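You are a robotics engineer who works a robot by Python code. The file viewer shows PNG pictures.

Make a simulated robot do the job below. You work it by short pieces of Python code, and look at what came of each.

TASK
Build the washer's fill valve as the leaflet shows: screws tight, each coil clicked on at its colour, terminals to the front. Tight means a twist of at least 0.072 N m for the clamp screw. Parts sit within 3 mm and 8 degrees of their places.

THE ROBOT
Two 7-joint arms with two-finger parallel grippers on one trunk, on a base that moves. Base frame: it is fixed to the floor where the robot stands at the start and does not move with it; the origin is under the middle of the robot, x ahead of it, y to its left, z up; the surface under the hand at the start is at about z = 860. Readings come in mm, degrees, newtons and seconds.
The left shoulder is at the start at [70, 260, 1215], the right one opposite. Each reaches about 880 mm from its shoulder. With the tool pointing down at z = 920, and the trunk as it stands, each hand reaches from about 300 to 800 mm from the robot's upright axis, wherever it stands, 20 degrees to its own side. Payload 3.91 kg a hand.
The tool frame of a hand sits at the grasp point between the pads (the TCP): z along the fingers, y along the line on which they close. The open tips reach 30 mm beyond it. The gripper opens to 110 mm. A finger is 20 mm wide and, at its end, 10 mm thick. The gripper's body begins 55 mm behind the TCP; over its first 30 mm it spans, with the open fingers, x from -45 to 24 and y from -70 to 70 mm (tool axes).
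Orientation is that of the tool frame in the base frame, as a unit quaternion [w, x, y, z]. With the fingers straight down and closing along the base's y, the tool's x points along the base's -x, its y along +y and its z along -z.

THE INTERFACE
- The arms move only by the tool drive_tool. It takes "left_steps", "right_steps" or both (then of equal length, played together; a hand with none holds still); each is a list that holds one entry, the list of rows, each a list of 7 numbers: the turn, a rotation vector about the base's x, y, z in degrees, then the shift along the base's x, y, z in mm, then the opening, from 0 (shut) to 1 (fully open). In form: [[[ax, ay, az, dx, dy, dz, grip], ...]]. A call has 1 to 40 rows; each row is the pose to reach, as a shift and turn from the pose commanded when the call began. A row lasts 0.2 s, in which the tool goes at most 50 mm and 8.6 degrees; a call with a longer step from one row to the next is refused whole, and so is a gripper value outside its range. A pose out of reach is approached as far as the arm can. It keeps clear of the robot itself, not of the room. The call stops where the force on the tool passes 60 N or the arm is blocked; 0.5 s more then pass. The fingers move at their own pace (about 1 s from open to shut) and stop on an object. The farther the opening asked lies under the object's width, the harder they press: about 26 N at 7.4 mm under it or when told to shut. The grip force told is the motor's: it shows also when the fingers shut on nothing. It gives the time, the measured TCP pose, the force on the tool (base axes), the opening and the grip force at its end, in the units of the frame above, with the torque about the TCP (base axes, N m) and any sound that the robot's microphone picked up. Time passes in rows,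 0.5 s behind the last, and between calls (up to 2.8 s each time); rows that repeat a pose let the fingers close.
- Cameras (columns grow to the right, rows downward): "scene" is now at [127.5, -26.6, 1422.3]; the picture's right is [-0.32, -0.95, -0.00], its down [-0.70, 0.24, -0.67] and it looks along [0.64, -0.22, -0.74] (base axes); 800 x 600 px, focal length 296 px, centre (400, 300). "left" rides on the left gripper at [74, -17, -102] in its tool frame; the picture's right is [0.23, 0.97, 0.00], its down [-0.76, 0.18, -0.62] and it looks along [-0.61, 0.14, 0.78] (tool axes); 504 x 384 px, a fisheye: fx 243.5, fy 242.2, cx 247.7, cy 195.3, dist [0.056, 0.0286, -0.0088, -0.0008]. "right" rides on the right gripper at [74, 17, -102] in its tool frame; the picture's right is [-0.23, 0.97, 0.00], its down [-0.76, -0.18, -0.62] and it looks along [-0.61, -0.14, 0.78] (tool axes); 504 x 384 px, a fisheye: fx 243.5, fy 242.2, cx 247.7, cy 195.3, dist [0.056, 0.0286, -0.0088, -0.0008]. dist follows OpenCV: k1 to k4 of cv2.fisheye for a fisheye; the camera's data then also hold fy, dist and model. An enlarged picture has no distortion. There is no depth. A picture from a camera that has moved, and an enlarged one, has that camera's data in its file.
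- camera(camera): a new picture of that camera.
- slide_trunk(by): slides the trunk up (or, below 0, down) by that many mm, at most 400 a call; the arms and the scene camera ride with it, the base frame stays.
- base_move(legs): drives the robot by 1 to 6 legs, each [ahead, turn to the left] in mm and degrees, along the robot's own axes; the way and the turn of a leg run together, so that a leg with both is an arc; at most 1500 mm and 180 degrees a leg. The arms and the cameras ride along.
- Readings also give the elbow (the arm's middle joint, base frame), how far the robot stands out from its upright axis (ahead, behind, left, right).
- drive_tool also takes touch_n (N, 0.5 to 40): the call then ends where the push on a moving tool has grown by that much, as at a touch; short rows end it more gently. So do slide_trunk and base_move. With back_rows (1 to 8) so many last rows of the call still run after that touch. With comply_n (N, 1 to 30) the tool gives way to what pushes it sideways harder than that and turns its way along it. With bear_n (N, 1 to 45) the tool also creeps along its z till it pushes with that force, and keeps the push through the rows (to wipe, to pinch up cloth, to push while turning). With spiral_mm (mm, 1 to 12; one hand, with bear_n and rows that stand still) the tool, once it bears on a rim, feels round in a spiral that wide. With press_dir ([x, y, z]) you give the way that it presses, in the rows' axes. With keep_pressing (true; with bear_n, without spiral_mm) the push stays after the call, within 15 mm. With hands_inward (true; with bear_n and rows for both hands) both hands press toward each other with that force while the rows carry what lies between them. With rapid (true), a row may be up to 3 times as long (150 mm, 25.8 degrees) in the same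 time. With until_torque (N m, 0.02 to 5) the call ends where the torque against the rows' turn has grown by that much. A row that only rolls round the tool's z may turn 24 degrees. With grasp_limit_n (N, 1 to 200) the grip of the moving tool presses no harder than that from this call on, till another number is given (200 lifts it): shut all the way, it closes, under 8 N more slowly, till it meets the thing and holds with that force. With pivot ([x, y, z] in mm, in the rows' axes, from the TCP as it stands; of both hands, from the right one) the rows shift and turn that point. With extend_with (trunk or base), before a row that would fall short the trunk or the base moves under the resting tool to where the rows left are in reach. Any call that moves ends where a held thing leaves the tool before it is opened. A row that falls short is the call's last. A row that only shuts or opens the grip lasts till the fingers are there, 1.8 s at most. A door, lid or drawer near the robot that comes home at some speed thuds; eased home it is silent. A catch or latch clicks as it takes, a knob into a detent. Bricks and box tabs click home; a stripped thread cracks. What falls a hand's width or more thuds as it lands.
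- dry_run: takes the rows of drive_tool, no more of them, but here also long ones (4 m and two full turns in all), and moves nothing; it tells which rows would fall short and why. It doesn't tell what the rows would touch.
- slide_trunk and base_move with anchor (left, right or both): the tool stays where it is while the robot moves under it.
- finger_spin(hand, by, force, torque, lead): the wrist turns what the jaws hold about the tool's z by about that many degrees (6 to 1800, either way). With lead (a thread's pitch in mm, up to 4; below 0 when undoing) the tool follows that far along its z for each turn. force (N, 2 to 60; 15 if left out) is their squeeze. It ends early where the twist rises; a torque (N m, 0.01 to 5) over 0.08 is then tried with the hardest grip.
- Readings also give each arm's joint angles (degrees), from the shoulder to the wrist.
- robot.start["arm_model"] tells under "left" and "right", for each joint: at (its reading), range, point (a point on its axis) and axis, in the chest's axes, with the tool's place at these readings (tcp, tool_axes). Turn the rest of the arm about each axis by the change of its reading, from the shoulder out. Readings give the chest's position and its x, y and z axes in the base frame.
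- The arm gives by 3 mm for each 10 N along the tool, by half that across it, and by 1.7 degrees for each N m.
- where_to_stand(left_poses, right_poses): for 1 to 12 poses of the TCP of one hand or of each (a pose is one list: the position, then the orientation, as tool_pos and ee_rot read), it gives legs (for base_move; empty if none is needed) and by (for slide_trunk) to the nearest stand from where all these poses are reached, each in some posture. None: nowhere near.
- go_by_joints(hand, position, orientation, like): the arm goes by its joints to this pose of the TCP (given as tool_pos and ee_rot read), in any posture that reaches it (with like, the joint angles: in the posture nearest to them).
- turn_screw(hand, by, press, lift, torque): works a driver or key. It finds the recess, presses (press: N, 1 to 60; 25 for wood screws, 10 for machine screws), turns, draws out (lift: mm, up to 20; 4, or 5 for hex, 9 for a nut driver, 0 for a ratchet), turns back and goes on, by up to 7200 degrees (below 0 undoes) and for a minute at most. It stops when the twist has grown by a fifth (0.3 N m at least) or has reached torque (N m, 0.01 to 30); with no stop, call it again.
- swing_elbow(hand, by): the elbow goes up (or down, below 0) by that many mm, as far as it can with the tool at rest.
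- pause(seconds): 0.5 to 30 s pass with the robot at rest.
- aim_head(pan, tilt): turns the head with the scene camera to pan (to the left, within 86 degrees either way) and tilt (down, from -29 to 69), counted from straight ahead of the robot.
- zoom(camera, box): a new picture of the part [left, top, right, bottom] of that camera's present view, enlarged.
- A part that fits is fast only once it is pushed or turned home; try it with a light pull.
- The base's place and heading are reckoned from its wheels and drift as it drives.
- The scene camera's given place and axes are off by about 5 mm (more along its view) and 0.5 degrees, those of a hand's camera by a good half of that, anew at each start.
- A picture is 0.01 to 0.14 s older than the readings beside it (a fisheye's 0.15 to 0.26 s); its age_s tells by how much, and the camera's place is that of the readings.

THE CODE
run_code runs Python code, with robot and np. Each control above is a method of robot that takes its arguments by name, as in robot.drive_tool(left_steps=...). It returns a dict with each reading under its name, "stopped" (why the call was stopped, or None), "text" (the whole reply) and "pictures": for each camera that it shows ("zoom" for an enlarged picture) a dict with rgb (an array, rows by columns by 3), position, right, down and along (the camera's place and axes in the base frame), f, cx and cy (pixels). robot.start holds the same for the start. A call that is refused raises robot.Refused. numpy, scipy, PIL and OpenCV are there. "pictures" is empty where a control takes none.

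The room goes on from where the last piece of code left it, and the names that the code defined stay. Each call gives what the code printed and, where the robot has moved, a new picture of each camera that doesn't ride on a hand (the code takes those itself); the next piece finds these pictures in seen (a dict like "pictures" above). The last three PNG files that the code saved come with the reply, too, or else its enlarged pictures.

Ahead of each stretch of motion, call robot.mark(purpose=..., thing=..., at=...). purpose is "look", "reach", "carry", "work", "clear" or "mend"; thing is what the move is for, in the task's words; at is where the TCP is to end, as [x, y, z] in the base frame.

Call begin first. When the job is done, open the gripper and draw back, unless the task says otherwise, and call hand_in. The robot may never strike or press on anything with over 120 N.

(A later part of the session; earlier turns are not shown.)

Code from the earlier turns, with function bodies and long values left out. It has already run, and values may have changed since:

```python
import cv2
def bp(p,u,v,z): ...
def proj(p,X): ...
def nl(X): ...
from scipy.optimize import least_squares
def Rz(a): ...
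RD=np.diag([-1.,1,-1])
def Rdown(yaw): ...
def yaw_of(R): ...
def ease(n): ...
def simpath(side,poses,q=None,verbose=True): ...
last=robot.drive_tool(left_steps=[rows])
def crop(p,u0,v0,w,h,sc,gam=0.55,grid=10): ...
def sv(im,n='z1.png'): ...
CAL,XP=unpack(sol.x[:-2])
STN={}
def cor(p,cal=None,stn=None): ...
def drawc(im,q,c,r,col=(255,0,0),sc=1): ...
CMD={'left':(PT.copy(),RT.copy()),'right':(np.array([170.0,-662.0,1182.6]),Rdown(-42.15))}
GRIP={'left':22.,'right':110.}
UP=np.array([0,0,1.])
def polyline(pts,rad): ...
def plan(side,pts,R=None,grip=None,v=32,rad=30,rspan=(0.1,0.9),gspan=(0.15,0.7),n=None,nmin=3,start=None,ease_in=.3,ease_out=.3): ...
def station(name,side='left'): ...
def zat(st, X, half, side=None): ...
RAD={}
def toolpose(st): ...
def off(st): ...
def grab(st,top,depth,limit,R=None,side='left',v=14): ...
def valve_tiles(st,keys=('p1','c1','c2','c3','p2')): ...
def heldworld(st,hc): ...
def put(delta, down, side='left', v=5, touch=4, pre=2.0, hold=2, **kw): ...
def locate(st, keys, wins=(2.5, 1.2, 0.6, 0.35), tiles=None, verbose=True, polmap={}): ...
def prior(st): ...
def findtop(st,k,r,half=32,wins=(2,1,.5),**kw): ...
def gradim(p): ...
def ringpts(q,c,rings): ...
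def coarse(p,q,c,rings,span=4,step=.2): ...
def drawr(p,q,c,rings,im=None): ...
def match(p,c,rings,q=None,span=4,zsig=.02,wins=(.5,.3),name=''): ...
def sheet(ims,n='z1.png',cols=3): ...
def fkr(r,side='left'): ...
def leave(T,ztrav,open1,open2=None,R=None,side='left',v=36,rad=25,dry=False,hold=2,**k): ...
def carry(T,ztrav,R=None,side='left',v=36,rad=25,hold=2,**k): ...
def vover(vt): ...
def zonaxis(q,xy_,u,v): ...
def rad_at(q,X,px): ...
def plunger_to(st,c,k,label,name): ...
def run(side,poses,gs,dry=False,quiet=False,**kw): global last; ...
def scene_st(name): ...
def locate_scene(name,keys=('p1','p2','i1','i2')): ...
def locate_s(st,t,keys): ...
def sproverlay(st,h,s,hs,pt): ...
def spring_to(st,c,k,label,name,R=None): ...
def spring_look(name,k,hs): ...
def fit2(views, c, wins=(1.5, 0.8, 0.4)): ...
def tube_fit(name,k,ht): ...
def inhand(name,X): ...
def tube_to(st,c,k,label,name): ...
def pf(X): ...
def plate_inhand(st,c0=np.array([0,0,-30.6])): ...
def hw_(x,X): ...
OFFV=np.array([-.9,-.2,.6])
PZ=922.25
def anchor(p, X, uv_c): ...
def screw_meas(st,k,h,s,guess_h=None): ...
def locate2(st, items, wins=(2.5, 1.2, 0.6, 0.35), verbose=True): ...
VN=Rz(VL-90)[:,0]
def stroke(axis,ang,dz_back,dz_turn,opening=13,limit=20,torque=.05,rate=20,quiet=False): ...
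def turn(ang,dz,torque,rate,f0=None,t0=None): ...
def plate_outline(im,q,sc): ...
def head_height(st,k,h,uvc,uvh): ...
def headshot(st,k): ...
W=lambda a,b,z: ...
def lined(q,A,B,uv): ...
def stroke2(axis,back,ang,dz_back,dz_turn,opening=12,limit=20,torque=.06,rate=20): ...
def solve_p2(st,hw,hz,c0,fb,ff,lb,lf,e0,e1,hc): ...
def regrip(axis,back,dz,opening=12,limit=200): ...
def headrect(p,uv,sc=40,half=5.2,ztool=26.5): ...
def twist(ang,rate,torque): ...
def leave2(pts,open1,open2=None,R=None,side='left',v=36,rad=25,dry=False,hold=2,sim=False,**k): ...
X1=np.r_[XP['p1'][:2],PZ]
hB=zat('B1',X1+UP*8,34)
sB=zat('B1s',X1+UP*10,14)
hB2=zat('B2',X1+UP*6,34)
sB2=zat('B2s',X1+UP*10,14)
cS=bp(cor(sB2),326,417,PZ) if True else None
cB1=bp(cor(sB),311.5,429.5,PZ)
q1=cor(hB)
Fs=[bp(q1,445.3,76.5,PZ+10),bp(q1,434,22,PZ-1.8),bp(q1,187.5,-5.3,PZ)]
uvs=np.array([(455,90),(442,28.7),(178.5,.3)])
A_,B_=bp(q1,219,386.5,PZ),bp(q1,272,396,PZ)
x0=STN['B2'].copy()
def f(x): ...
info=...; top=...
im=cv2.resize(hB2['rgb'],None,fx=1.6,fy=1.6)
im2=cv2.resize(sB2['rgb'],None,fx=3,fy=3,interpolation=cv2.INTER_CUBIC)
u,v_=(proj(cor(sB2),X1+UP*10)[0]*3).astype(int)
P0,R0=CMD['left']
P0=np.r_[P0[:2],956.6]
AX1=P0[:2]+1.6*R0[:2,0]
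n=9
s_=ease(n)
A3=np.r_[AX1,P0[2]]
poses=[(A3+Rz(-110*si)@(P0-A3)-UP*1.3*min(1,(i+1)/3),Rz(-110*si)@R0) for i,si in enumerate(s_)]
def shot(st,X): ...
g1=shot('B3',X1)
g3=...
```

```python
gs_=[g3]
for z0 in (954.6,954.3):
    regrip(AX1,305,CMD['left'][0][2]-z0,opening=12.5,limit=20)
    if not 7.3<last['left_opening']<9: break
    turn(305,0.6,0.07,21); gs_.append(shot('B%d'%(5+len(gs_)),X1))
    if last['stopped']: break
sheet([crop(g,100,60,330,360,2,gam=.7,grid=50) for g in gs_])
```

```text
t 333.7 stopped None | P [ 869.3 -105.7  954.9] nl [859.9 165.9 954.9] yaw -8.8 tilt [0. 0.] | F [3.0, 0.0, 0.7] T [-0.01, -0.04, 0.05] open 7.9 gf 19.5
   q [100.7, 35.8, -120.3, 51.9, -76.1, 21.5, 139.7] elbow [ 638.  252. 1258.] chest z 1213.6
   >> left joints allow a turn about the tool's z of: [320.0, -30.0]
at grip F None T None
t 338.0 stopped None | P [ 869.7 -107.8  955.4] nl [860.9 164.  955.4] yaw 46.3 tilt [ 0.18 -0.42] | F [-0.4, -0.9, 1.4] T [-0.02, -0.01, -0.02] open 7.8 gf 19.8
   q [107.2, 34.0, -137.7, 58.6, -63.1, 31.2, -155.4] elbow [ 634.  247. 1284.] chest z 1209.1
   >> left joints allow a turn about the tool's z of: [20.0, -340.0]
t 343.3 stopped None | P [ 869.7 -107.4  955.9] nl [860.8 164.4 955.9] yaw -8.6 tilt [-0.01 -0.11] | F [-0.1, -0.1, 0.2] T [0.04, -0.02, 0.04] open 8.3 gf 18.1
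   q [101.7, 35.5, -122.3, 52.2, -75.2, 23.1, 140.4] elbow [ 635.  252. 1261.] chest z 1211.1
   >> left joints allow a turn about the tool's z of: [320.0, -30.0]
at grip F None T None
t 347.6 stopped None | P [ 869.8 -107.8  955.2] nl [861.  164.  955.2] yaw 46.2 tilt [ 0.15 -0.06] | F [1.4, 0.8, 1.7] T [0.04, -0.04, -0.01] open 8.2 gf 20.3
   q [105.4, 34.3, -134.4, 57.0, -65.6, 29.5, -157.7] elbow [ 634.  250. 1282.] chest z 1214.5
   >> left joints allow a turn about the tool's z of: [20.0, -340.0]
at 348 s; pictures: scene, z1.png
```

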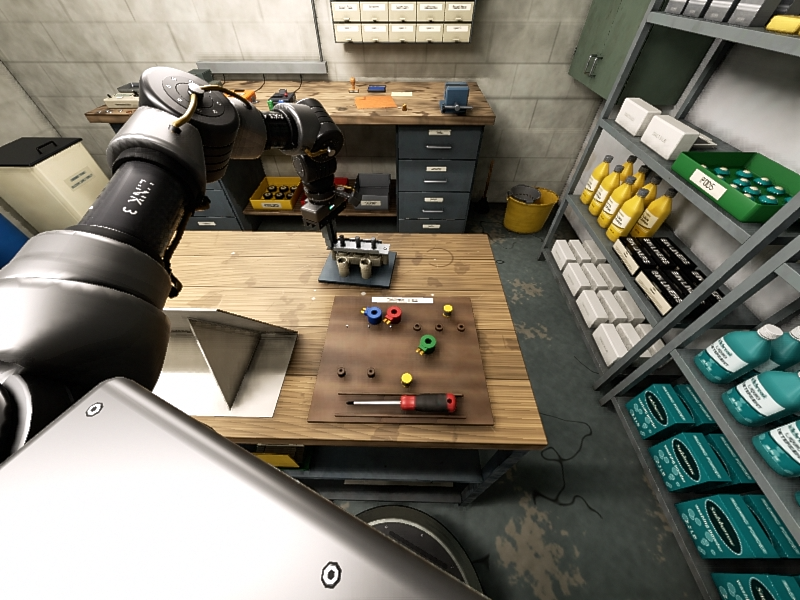

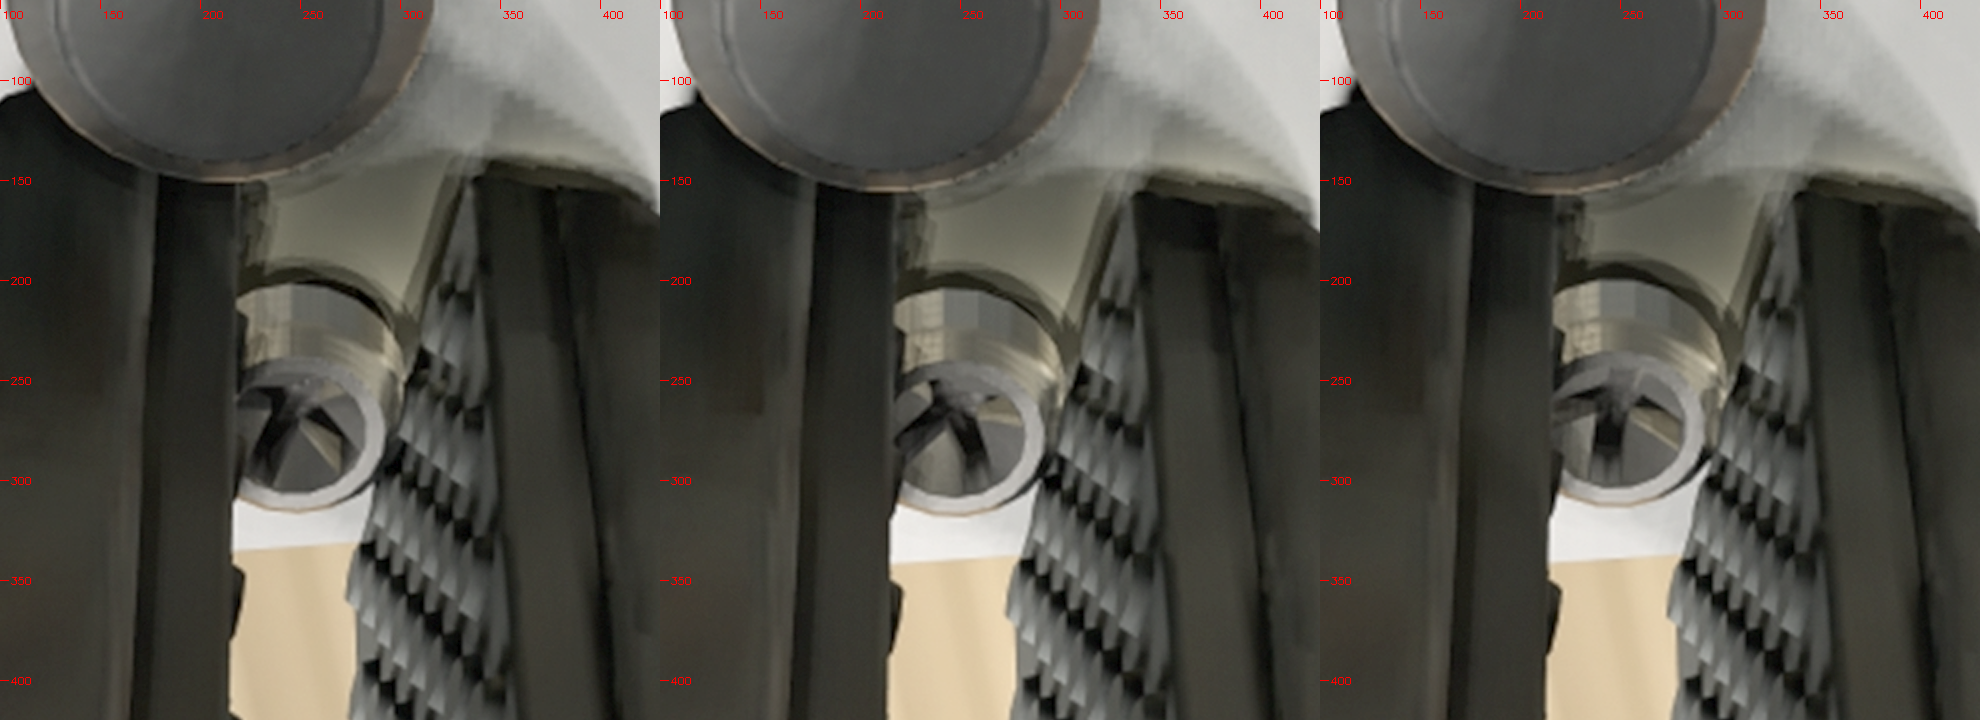

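```python
gs_=[gs_[-1]]
for i,z0 in enumerate((954.1,954.0)):
    regrip(AX1,305,CMD['left'][0][2]-z0,opening=12.3,limit=20 if i==0 else 200)
    if not 7.0<last['left_opening']<9: break
    turn(305,0.6,0.08,18); gs_.append(shot('B%d'%(8+i),X1))
    if last['stopped']: break
sheet([crop(g,100,60,330,360,2,gam=.7,grid=50) for g in gs_])
```

```text
t 353.0 stopped None | P [ 869.2 -107.3  955.6] nl [860.2 164.3 955.6] yaw -8.8 tilt [-0.02 -0.23] | F [-0.6, -0.8, 1.1] T [0.04, 0.02, -0.04] open 8.1 gf 18.2
   q [101.0, 35.8, -120.3, 51.8, -76.4, 21.7, 139.5] elbow [ 636.  252. 1258.] chest z 1210.6
   >> left joints allow a turn about the tool's z of: [320.0, -30.0]
at grip F None T None
t 357.9 stopped None | P [ 869.6 -108.   955. ] nl [860.8 163.8 955. ] yaw 45.9 tilt [ 0.03 -0.36] | F [1.6, -3.0, -0.3] T [-0.1, -0.02, -0.02] open 8.1 gf 18.7
   q [106.4, 34.3, -135.8, 57.9, -64.5, 30.4, -156.9] elbow [ 635.  252. 1281.] chest z 1210.2
   >> left joints allow a turn about the tool's z of: [20.0, -340.0]
t 363.0 stopped None | P [ 869.9 -107.4  955.5] nl [860.9 164.4 955.5] yaw -8.9 tilt [-0.12 -0.11] | F [0.9, 0.8, 1.2] T [-0.02, -0.05, 0.02] open 7.3 gf 25.4
   q [100.1, 35.6, -119.3, 50.8, -76.7, 21.1, 138.8] elbow [ 637.  250. 1258.] chest z 1214.6
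   >> left joints allow a turn about the tool's z of: [320.0, -30.0]
at grip F None T None
t 367.9 stopped None | P [ 869.8 -107.7  954.9] nl [860.9 164.1 954.9] yaw 46.1 tilt [ 0.41 -0.08] | F [2.9, -0.3, 0.1] T [-0.03, -0.09, 0.02] open 7.2 gf 25.7
   q [106.2, 34.3, -136.1, 58.3, -64.0, 29.9, -156.3] elbow [ 636.  250. 1284.] chest z 1213.7
   >> left joints allow a turn about the tool's z of: [20.0, -340.0]
at 368 s; pictures: scene, z1.png
```

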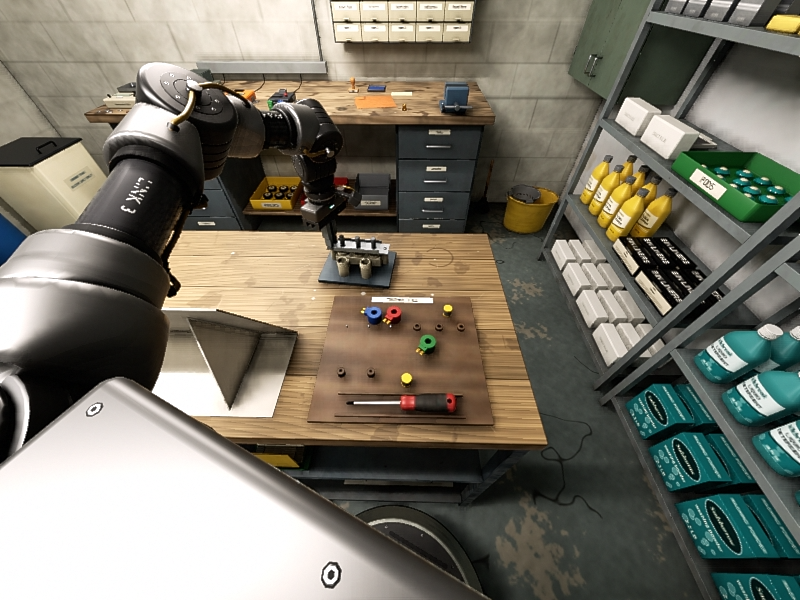

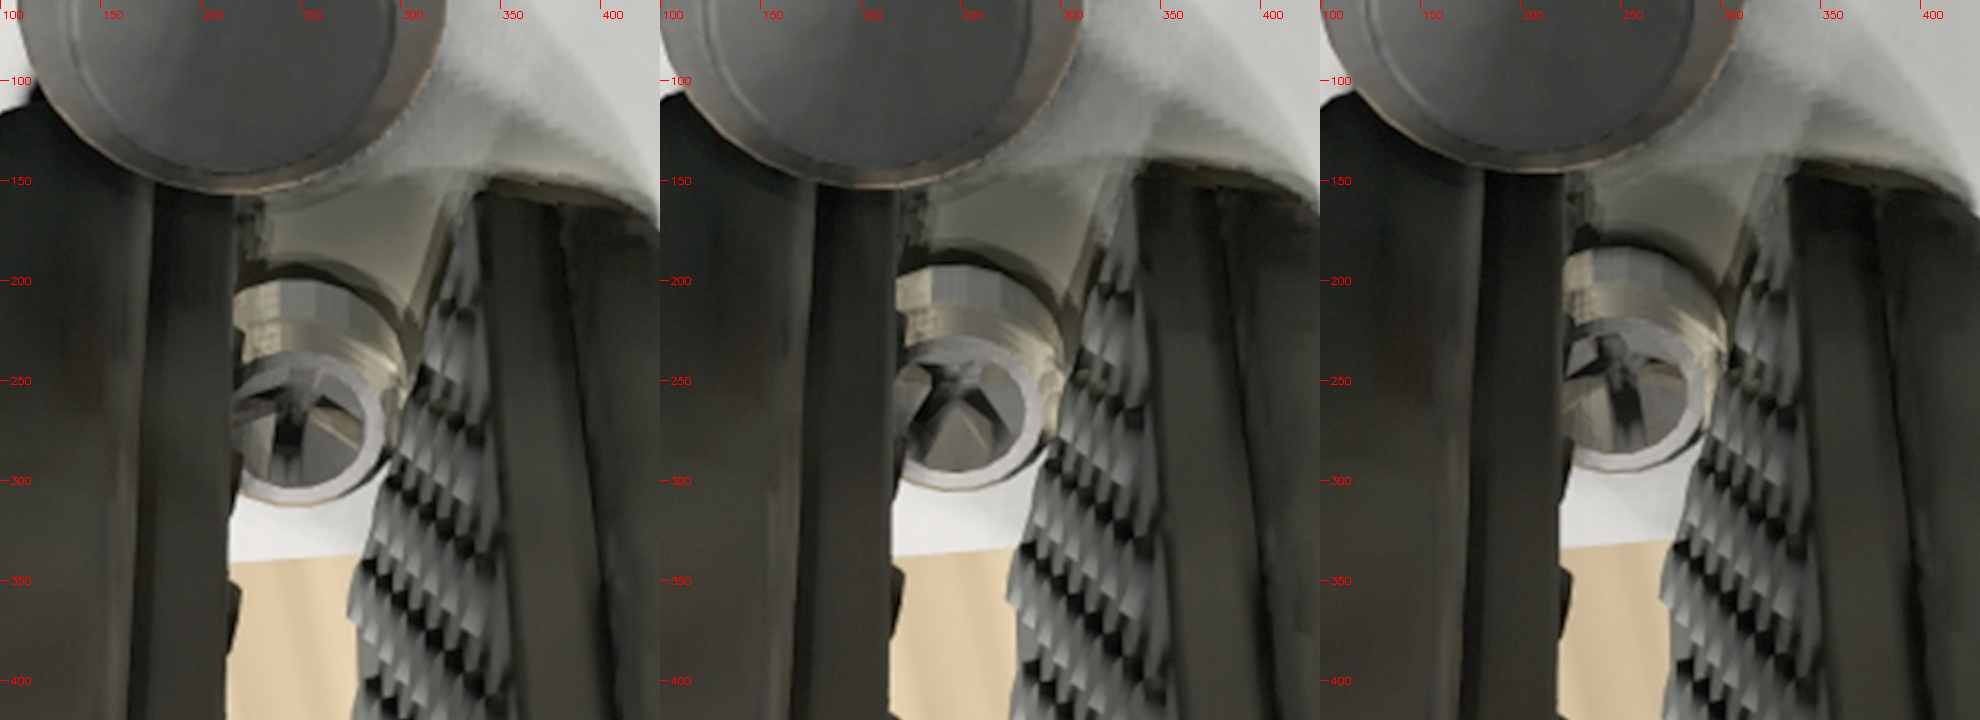

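```python
robot.mark(purpose='work',thing='second clamp screw: tighten it',at=[870.3,-106.9,952.6])
regrip(AX1,305,0.3,opening=12.0,limit=200); ga=shot('B10',X1)
if 7.0<last['left_opening']<9:
    turn(295,0.55,0.095,10); gb=shot('B11',X1)
    sheet([crop(g,100,60,330,360,2,gam=.7,grid=50) for g in (ga,gb)])
```

```text
t 373.1 stopped None | P [ 868.4 -106.5  953.3] nl [859.2 164.8 953.3] yaw -8.9 tilt [-0.26 -0.32] | F [-0.3, -0.1, -0.3] T [0.03, 0.02, 0.04] open 8.0 gf 25.9
   q [100.6, 35.9, -120.4, 52.0, -75.7, 21.7, 139.7] elbow [ 638.  251. 1256.] chest z 1213.7
   >> left joints allow a turn about the tool's z of: [320.0, -30.0]
stopped after 240.6 deg
at grip F None T None
t 380.5 stopped stopped in row 31 (left hand): the torque grew by the amount asked; the commanded pose is now the measured one | P [ 869.5 -106.2  954.1] nl [860.2 165.4 954.1] yaw 110.3 tilt [0.22 0.12] | F [0.7, 0.0, 0.2] T [0.02, -0.02, 0.02] open 7.9 gf 26.1
   q [103.8, 34.8, -129.7, 55.3, -69.5, 26.7, -96.2] elbow [ 640.  251. 1270.] chest z 1213.7
   >> left joints allow a turn about the tool's z of: [80.0, -270.0] / stopped in row 31 (left hand): the torque grew by the amount asked; the commanded pose is now the measured one
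at 381 s; pictures: scene, z1.png
```

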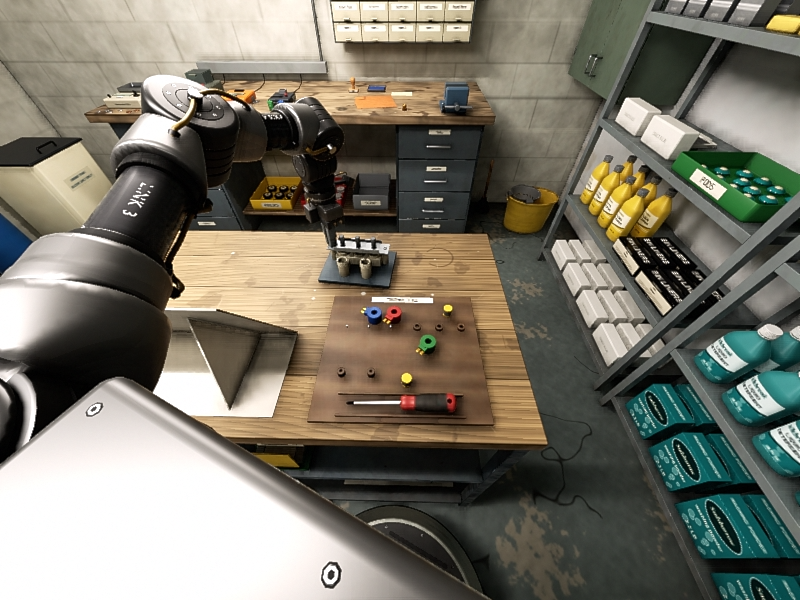

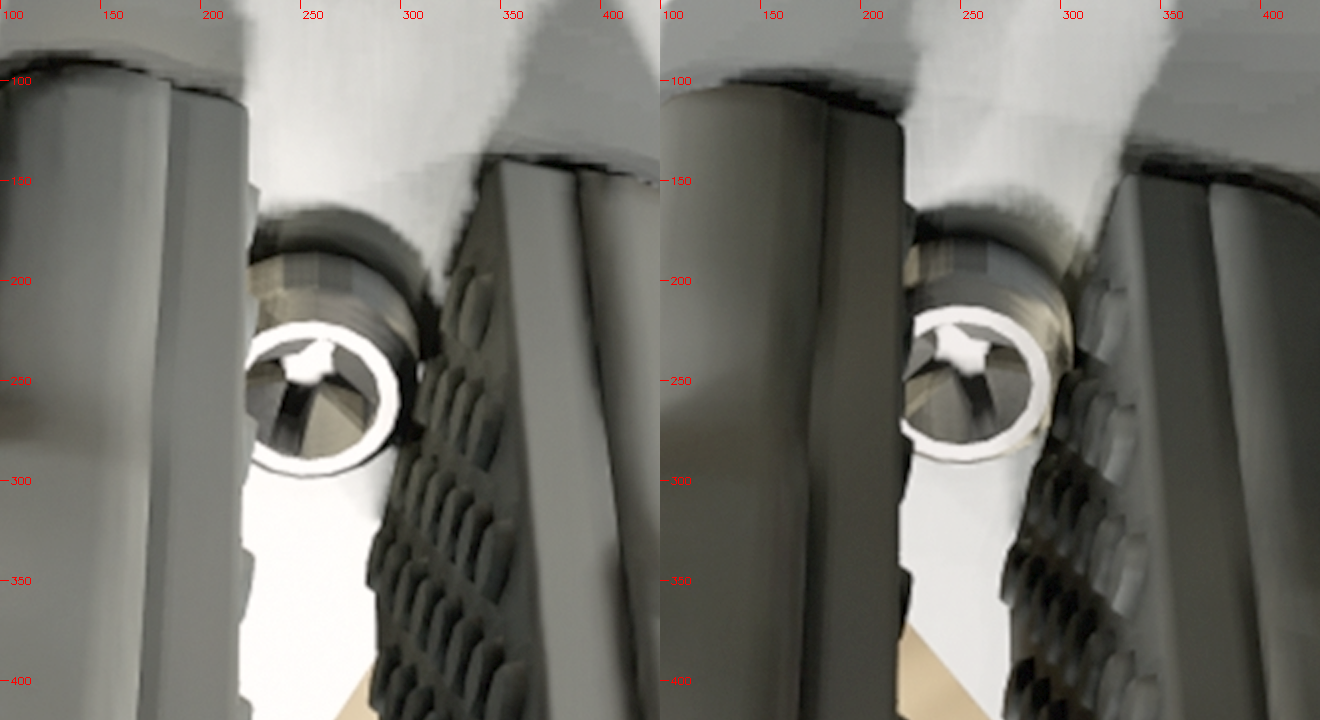

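```python
twist(40,4,0.10); gc=shot('B12',X1)
sheet([crop(g,100,60,330,360,2,gam=.7,grid=50) for g in (gb,gc)])
```

```text
t 383.6 stopped None | P [ 868.9 -106.3  953.7] nl [859.7 165.2 953.7] yaw 70.8 tilt [ 0.48 -0.08] | F [2.1, -0.7, 0.7] T [-0.04, -0.04, 0.11] open 7.6 gf 26.1
   q [105.7, 34.9, -133.0, 57.6, -66.9, 28.1, -133.4] elbow [ 635.  253. 1277.] chest z 1210.5
   >> left joints allow a turn about the tool's z of: [40.0, -310.0]
at 384 s; pictures: scene, z1.png
```

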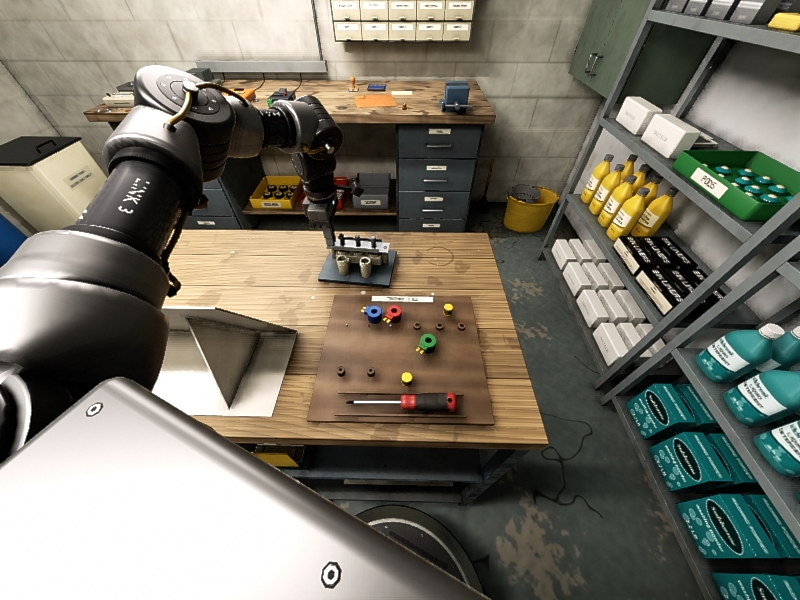

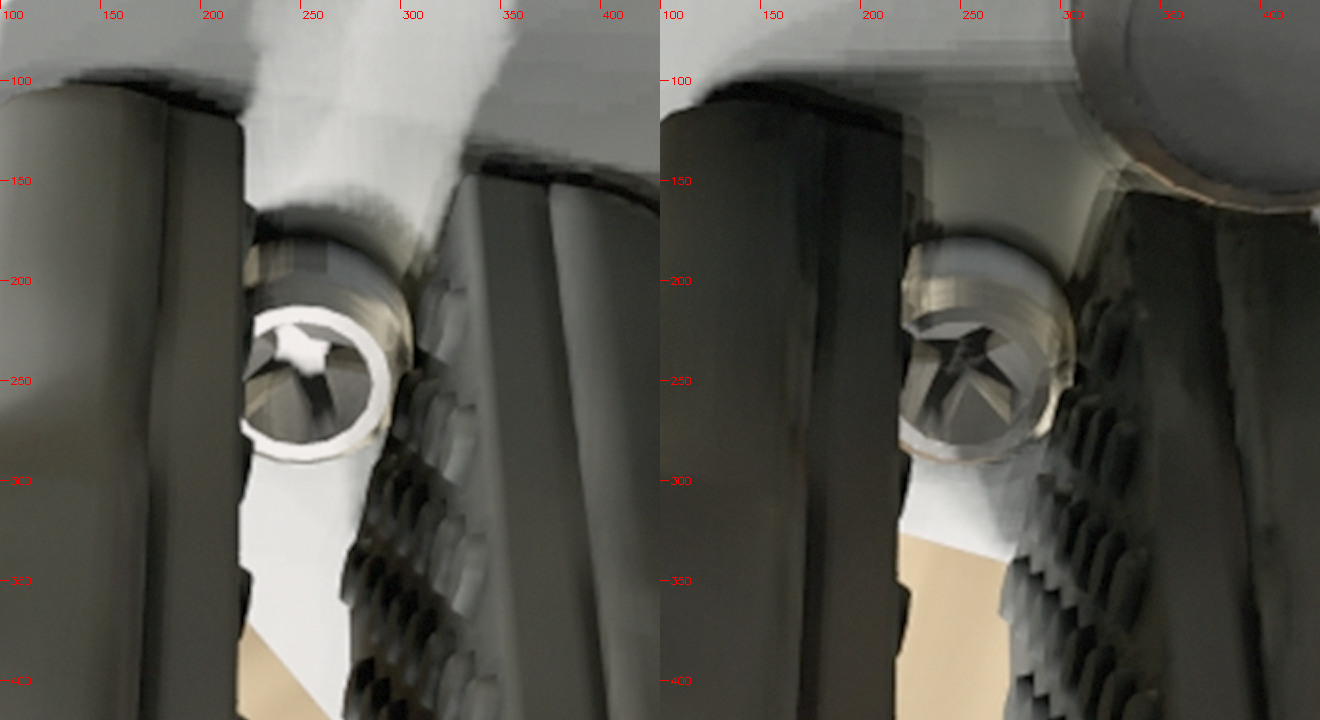

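```python
scene_st('K0')
G={'blue':np.array([631,-164,895.6]),'red':np.array([618.7,-207.4,895.6]),'green':np.array([521,-253.7,895.6])}
ZK={k:zat('K0',G[k]-UP*8,22) for k in G}
for k in G: print(k,ZK[k]['rgb'].shape,ZK[k]['f'])
sheet([crop(ZK[k],160,60,480,480,1.35,gam=.7,grid=50) for k in G])
print(XP['blue'],XP['red'],XP['green'],RAD)
```

```text
blue (600, 800, 3) 4039.6
red (600, 800, 3) 4039.6
green (600, 800, 3) 4039.6
[ 638.75 -127.57  895.78] [ 618.68 -207.37  895.65] [ 520.93 -253.59  895.7 ] {'cup': np.float64(17.472612011525847), 'post': np.float64(7.9997829385162715), 'inlet': np.float64(12.800965212211944), 'dia': np.float64(7.517606862719839), 'filt': np.float64(9.68694402278331), 'bore': np.float64(7.1546521162938745), 'hole': np.float64(7.439629453950843)}
at 384 s; pictures: z1.png
```

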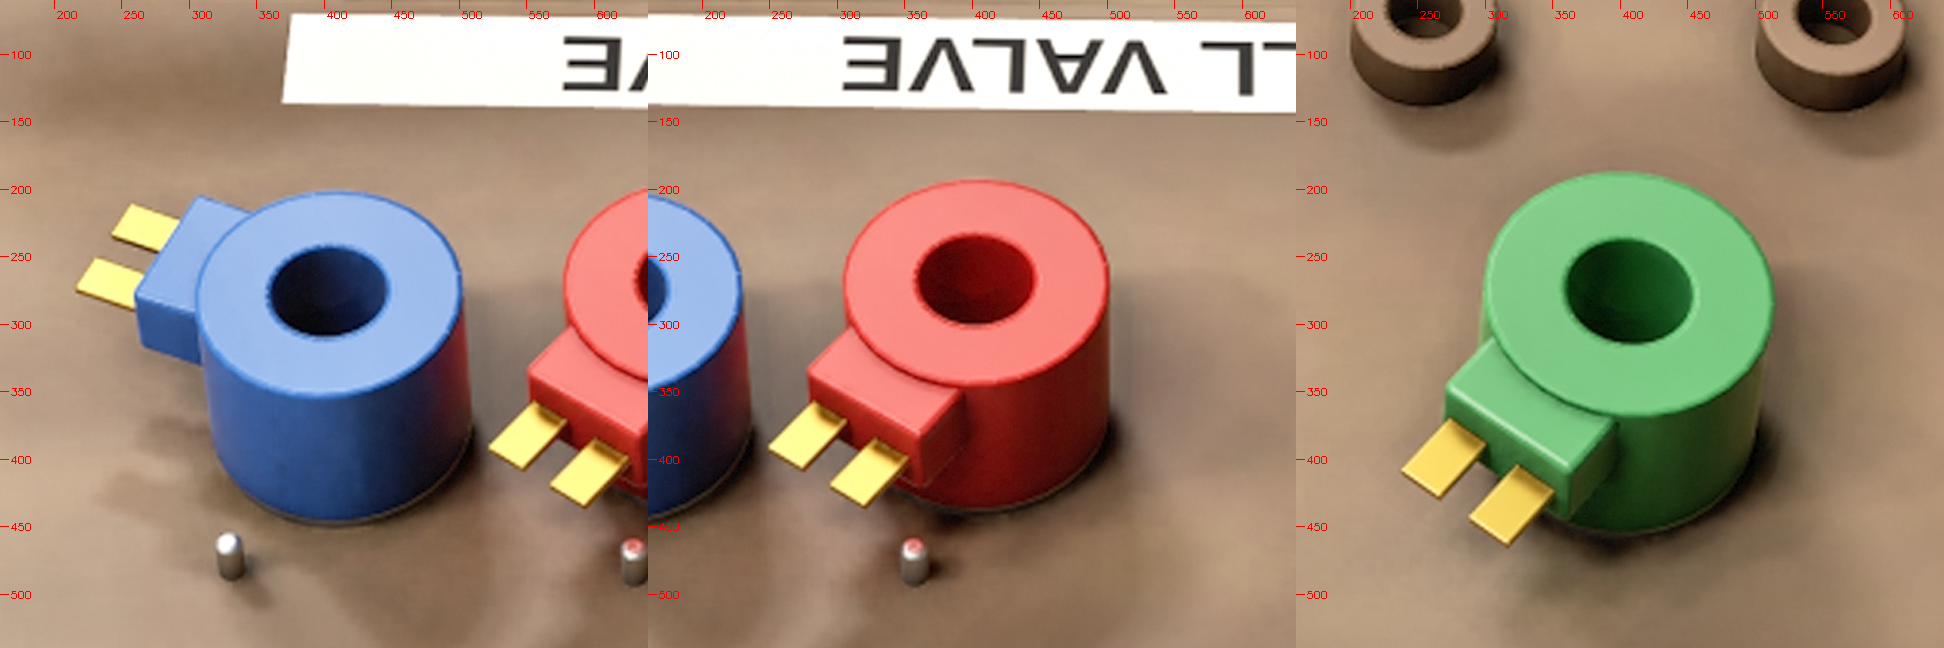

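```python
def sp(i,x,y): return ((x-648*i)/1.35+160,y/1.35+60)
feat={'blue':(0,[(200,197),(137,299)],[(132,204),(111,235),(96,258),(76,289)],(328,291)),
      'red':(1,[(808,371),(919,436)],[(769,449),(802,471),(831,485),(864,507)],(975,279)),
      'green':(2,[(1446,387),(1570,473)],[(1401,470),(1439,498),(1469,517),(1507,546)],(1628,291))}
# anchor the scene station on fixed things of the tray
for k,(i,blk,bl,cc) in feat.items():
    q=cor(ZK[k]); C=bp(q,*sp(i,*cc),895.6)
    C,im=match(ZK[k],C,[(0,7.15,{})],span=1.5,name=k)
    for zb,zl in ((892.6,888.),):
        B=np.array([bp(q,*sp(i,*b),zb) for b in blk]); L=np.array([bp(q,*sp(i,*b),zl) for b in bl])
        def dirn(a,b):
            t=b-a; n=np.array([t[1],-t[0]]); n/=np.linalg.norm(n)
            if n@((a+b)/2-C)[:2]<0: n=-n
            m=((a+b)/2-C)[:2]; return round(np.degrees(np.arctan2(n[1],n[0])),1),'w %.1f'%np.linalg.norm(t),'r %.1f'%(m@n),'side %.1f'%(n[0]*m[1]-n[1]*m[0])
        print('  block',dirn(*B),'blades',dirn(L[0],L[3]))
    G[k]=C
    print('  outer r',[round(np.linalg.norm((bp(q,*sp(i,*b),895.6)-C)[:2]),2) for b in {'blue':[(335,191),(462,287),(322,398),(196,297)],'red':[(980,180),(1109,282),(975,386),(844,282)],'green':[(1620,171),(1774,300),(1635,417),(1484,288)]}[k]])
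print(np.linalg.norm(G['blue']-G['red']))
```

```text
blue [ 630.15 -163.95  895.6 ] d [-0.14 -0.04  0.  ] {'n': 66, 'ok': 66, 'rms': 0.3}
  block (np.float64(51.4), 'w 17.8', 'r 22.8', 'side -1.3') blades (np.float64(50.2), 'w 15.1', 'r 32.5', 'side -1.1')
  outer r [np.float64(16.28), np.float64(16.4), np.float64(16.6), np.float64(16.27)]
red [ 618.75 -207.73  895.6 ] d [-0.18 -0.09  0.  ] {'n': 65, 'ok': 65, 'rms': 0.33}
  block (np.float64(126.9), 'w 17.0', 'r 21.7', 'side -1.0') blades (np.float64(126.3), 'w 14.7', 'r 31.3', 'side -0.5')
  outer r [np.float64(16.19), np.float64(16.38), np.float64(16.64), np.float64(16.27)]
green [ 520.92 -253.87  895.6 ] d [-0.08 -0.1   0.  ] {'n': 69, 'ok': 69, 'rms': 0.43}
  block (np.float64(122.9), 'w 17.4', 'r 21.9', 'side -0.4') blades (np.float64(122.4), 'w 15.1', 'r 31.4', 'side -0.1')
  outer r [np.float64(16.57), np.float64(16.4), np.float64(16.7), np.float64(16.44)]
45.24217903111851
at 384 s; pictures: none, as the robot has not moved
```

```python
TD={'blue':51.0,'red':126.6,'green':122.6}; VF=np.degrees(np.arctan2(VN[1],VN[0])); print(VF)
def trap(n,a,b,e=.2):
    # 0..1 over rows, moving between fractions a..b with short ramps
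    tt=np.linspace(0,1,801); u=(tt-a)/(b-a); vel=np.clip(np.minimum(u/e,(1-u)/e),0,1); S=np.r_[0,np.cumsum((vel[1:]+vel[:-1])/2)]; S/=S[-1]
    return np.interp(np.arange(1,n+1)/n,tt,S)
def plan2(side,pts,dyaw,g0,g1,v=34,rad=22,rs=(.1,.92),gspan=(.3,.7),ease_in=.3,ease_out=.4,n=None):
    P0,R0=CMD[side]; pl=polyline([P0]+list(pts),rad); L=np.linalg.norm(np.diff(pl,axis=0),axis=1).sum()
    n=n or int(max(np.ceil(L/(1-ease_in/2-ease_out/2)/v),np.ceil(abs(dyaw)/8.3/(rs[1]-rs[0])/.88),4))
    g=GRIP[side]; GRIP[side]=g0
    poses,gs=plan(side,pts,None,grip=g1,rad=rad,n=n,gspan=gspan,ease_in=ease_in,ease_out=ease_out); GRIP[side]=g
    f=trap(len(poses),*rs,e=.12); y0=yaw_of(R0)
    return [(P,Rdown(y0+dyaw*fi)) for (P,_),fi in zip(poses,f)],gs
P0,R0=CMD['left']
for yg in (292.6,302.6):
    Tg=G['green']+UP*42
    poses,gs=plan2('left',[np.r_[P0[:2],1010],np.r_[Tg[:2],1000],Tg],yg-yaw_of(R0),12,46,rs=(.04,.97))
    print(len(poses)); q=simpath('left',poses,verbose=False); print(q.round())
    if len(poses)<39: run('left',[(P0,R0)]+poses,[12]+gs,dry=True)
```

```text
-24.278619659873
33
[ 94.  19. -97. 110. -84.   1. 155.]
dry: every row is in reach
35
[ 94.  19. -97. 110. -84.   1. 165.]
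dry: every row is in reach
at 384 s; pictures: scene
```

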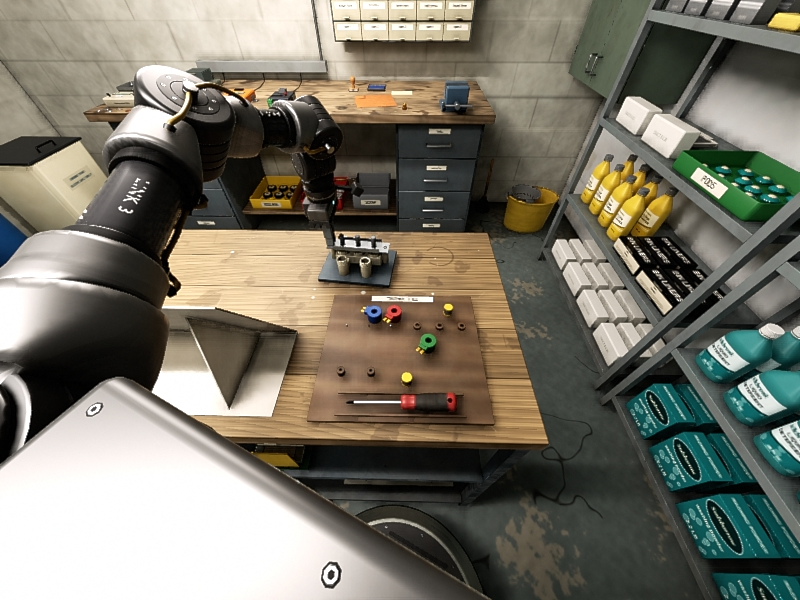

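```python
yg=297.6; Tg=G['green']+UP*40
poses,gs=plan2('left',[np.r_[P0[:2],1010],np.r_[Tg[:2],995],Tg],yg-yaw_of(R0),12,46,rs=(.04,.97))
robot.mark(purpose='reach',thing='green coil',at=(G['green']+UP*16).round(1).tolist())
run('left',[(P0,R0)]+poses+[poses[-1]]*2,[12]+gs+[gs[-1]]*2)
station('G1'); prior('G1'); hG=zat('G1',G['green']-UP*5,62)
COIL=[(0,7.15,{}),(0,16.3,{})]
cG,im=match(hG,G['green'],COIL,span=4,name='green'); print(off('G1'),inhand('G1',cG)); sv(cv2.resize(im,None,fx=2,fy=2))
```

```text
t 391.6 stopped None | P [ 521.2 -253.2  936.2] nl [573.7 -81.3 936.2] yaw -62.3 tilt [-0.41 -0.02] | F [-0.4, -0.4, -0.8] T [0.06, 0.0, -0.02] open 46.5 gf 0.1
   q [103.3, 17.8, -111.3, 111.5, -69.2, 5.9, 162.2] elbow [ 629.  136. 1286.] chest z 1206.7
   >> left joints allow a turn about the tool's z of: [340.0, -10.0]
   cmd [ 520.92 -253.87  935.6 ] meas-cmd [0.28 0.67 0.6 ]
green [ 521.68 -253.66  895.6 ] d [0.75 0.21 0.  ] {'n': 128, 'ok': 119, 'rms': 0.45}
[0.21 0.06 0.55] [  0.28   0.79 -40.55]
at 392 s; pictures: scene, z1.png
```

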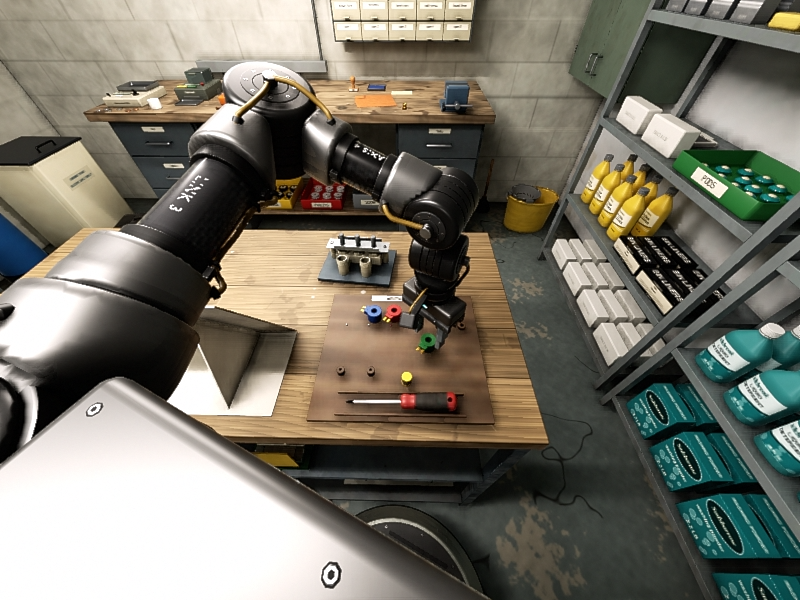

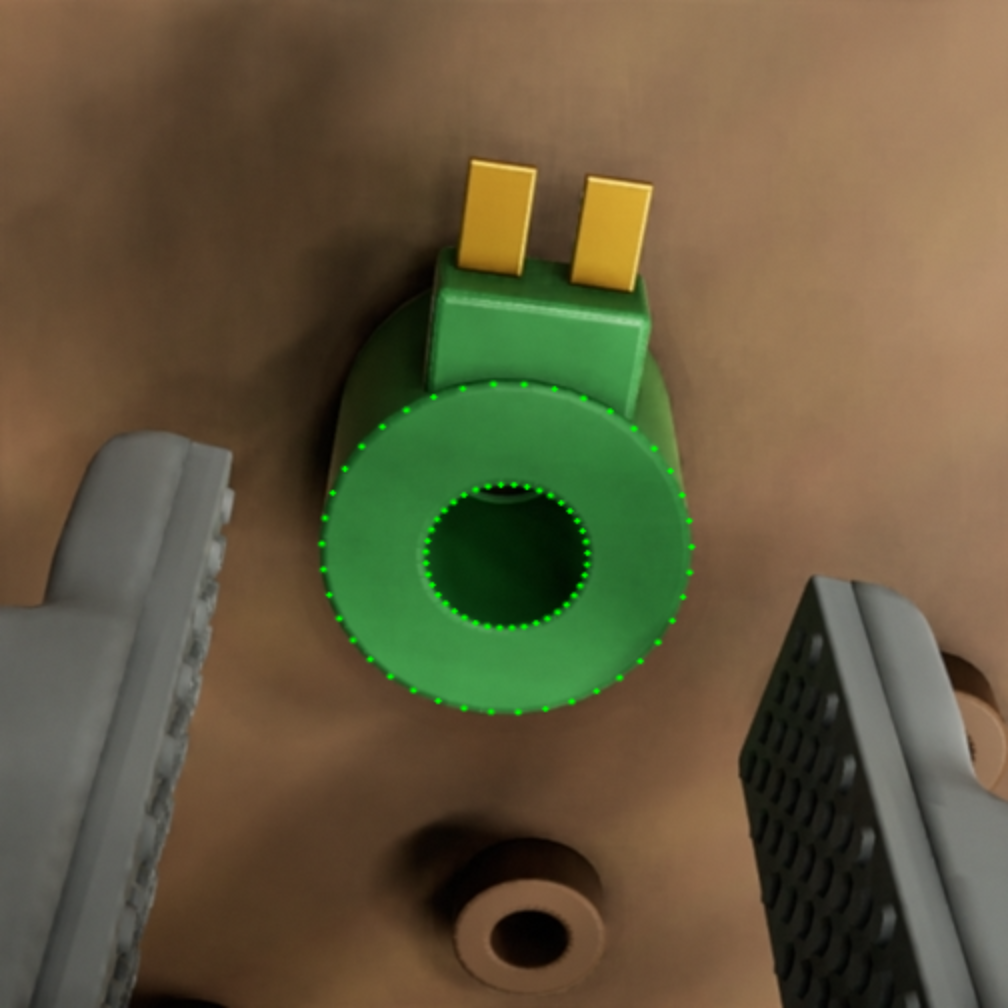

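```python
def termdir(p,C,tips,dz=-7.6,sc=2):
    q=cor(p); L=np.array([bp(q,u/sc,v/sc,C[2]+dz) for u,v in tips]); t=L[-1]-L[0]; n=np.array([t[1],-t[0]]); n/=np.linalg.norm(n)
    m=(L.mean(0)-C)[:2]; n=n if n@m>0 else -n
    a1,a2=np.degrees(np.arctan2(n[1],n[0])),np.degrees(np.arctan2(m[1],m[0])); print('tips line %.1f centre %.1f r %.1f w %.1f'%(a1,a2,m@n,np.linalg.norm(t))); return (a1+a2)/2
print(termdir(hG,cG,[(471,159),(537,167),(587,177),(653,184)]))
q=cor(hG); print('holder',bp(q,960/2,735/2,878)-cG, bp(q,530/2,938/2,878)-cG)
grab('G1',cG,14,200,v=12)
station('G2'); prior('G2'); hG2=zat('G2',cG-UP*5,70)
cG2,im=match(hG2,cG,COIL,span=3,name='green held'); print(off('G2'),inhand('G2',cG2)); sv(cv2.resize(im,None,fx=2,fy=2))
```

```text
tips line 123.2 centre 122.9 r 31.4 w 14.9
123.05853111477842
holder [ 56.64   8.3  -17.6 ] [ 41.05 -42.83 -17.6 ]
t 393.6 stopped None | P [ 520.3 -252.2  911.9] nl [572.6 -80.6 911.9] yaw -62.3 tilt [-0.45  0.14] | F [0.2, 1.5, -0.1] T [0.04, 0.02, -0.03] open 31.9 gf 25.7
   q [100.3, 17.4, -112.5, 110.2, -68.3, 3.1, 161.2] elbow [ 635.  130. 1263.] chest z 1206.7
   >> left joints allow a turn about the tool's z of: [340.0, -10.0]
   cmd [ 521.47 -253.72  911.05] meas-cmd [-1.17  1.52  0.85]
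green held [ 521.04 -254.27  895.6 ] d [-0.64 -0.61  0.  ] {'n': 123, 'ok': 108, 'rms': 0.52}
[-0.79  0.18  0.38] [  0.89   0.09 -15.82]
at 394 s; pictures: scene, z1.png
```

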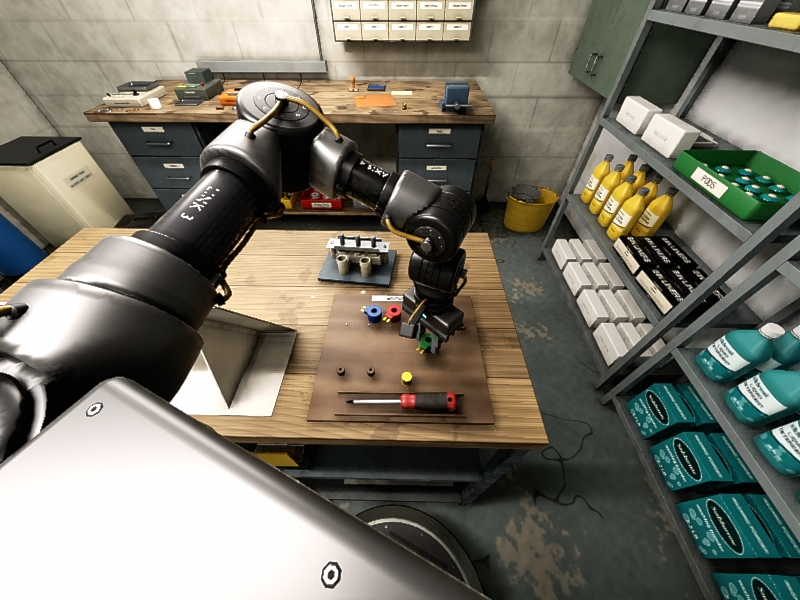

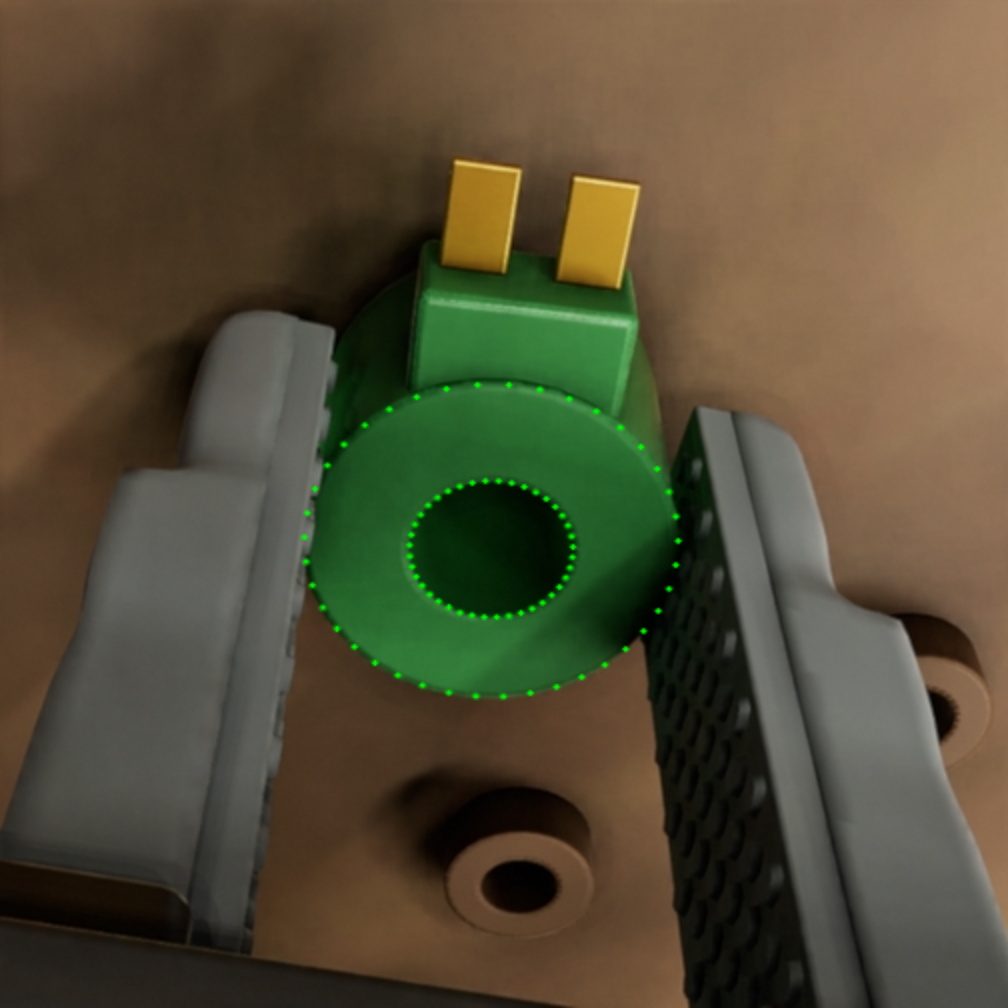

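```python
IH=inhand('G2',cG2); td=termdir(hG2,cG2,[(454,159),(522,167),(574,176),(641,184)])
def coil_target(k,IH,yaw,gap=6):
    R=Rdown(yaw); d=R@(RD.T@IH); return np.r_[XP[k][:2],953.5+gap+27.4]-d-OFFV
P0,R0=CMD['left']; dy=(VF-td); yv=yaw_of(R0)+dy; T=coil_target('c1',IH,yv); print(dy,yv,T)
pts=[np.r_[P0[:2],975],np.r_[P0[:2]*.35+T[:2]*.65,1020],np.r_[T[:2],1020],T]
poses,gs=plan2('left',pts,dy,0,0,rs=(.1,.9),rad=20); print(len(poses))
robot.mark(purpose='carry',thing='green coil',at=[857,-135,966])
run('left',poses+[poses[-1]]*2,gs+[0,0])
station('G3'); prior('G3'); hG3=zat('G3',np.r_[XP['c1'][:2]*.7+XP['c2'][:2]*.3,945],100)
locate_scene('G3s',keys=('i1','i2')); sG3=zat('G3s',np.r_[XP['c1'][:2],955],22)
sheet([crop(hG3,0,0,504,504,1.9,gam=.7,grid=50),crop(sG3,150,50,500,500,1.9,gam=.6,grid=50)])
```

```text
tips line 123.3 centre 122.9 r 31.4 w 15.0
-147.34924242658252 -209.74924242658253 [ 858.98 -134.81 1002.12]
26
t 399.3 stopped None | P [ 859.5 -134.8 1003.6] nl [ 859.4  135.1 1003.6] yaw 150.6 tilt [0.17 0.19] | F [0.0, -0.6, -1.0] T [0.02, 0.01, 0.01] open 31.9 gf 25.6
   q [110.6, 30.4, -135.1, 56.4, -70.5, 33.0, -52.6] elbow [ 632.  224. 1305.] chest z 1208.7
   >> left joints allow a turn about the tool's z of: [120.0, -230.0]
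   cmd [ 858.98 -134.81 1002.12] meas-cmd [0.52 0.01 1.48]
G3s [-0.38  0.91 -0.08  0.04 -0.   -0.01] {'i1': (69, 0.97), 'i2': (70, 0.96)}
at 399 s; pictures: scene, z1.png
```

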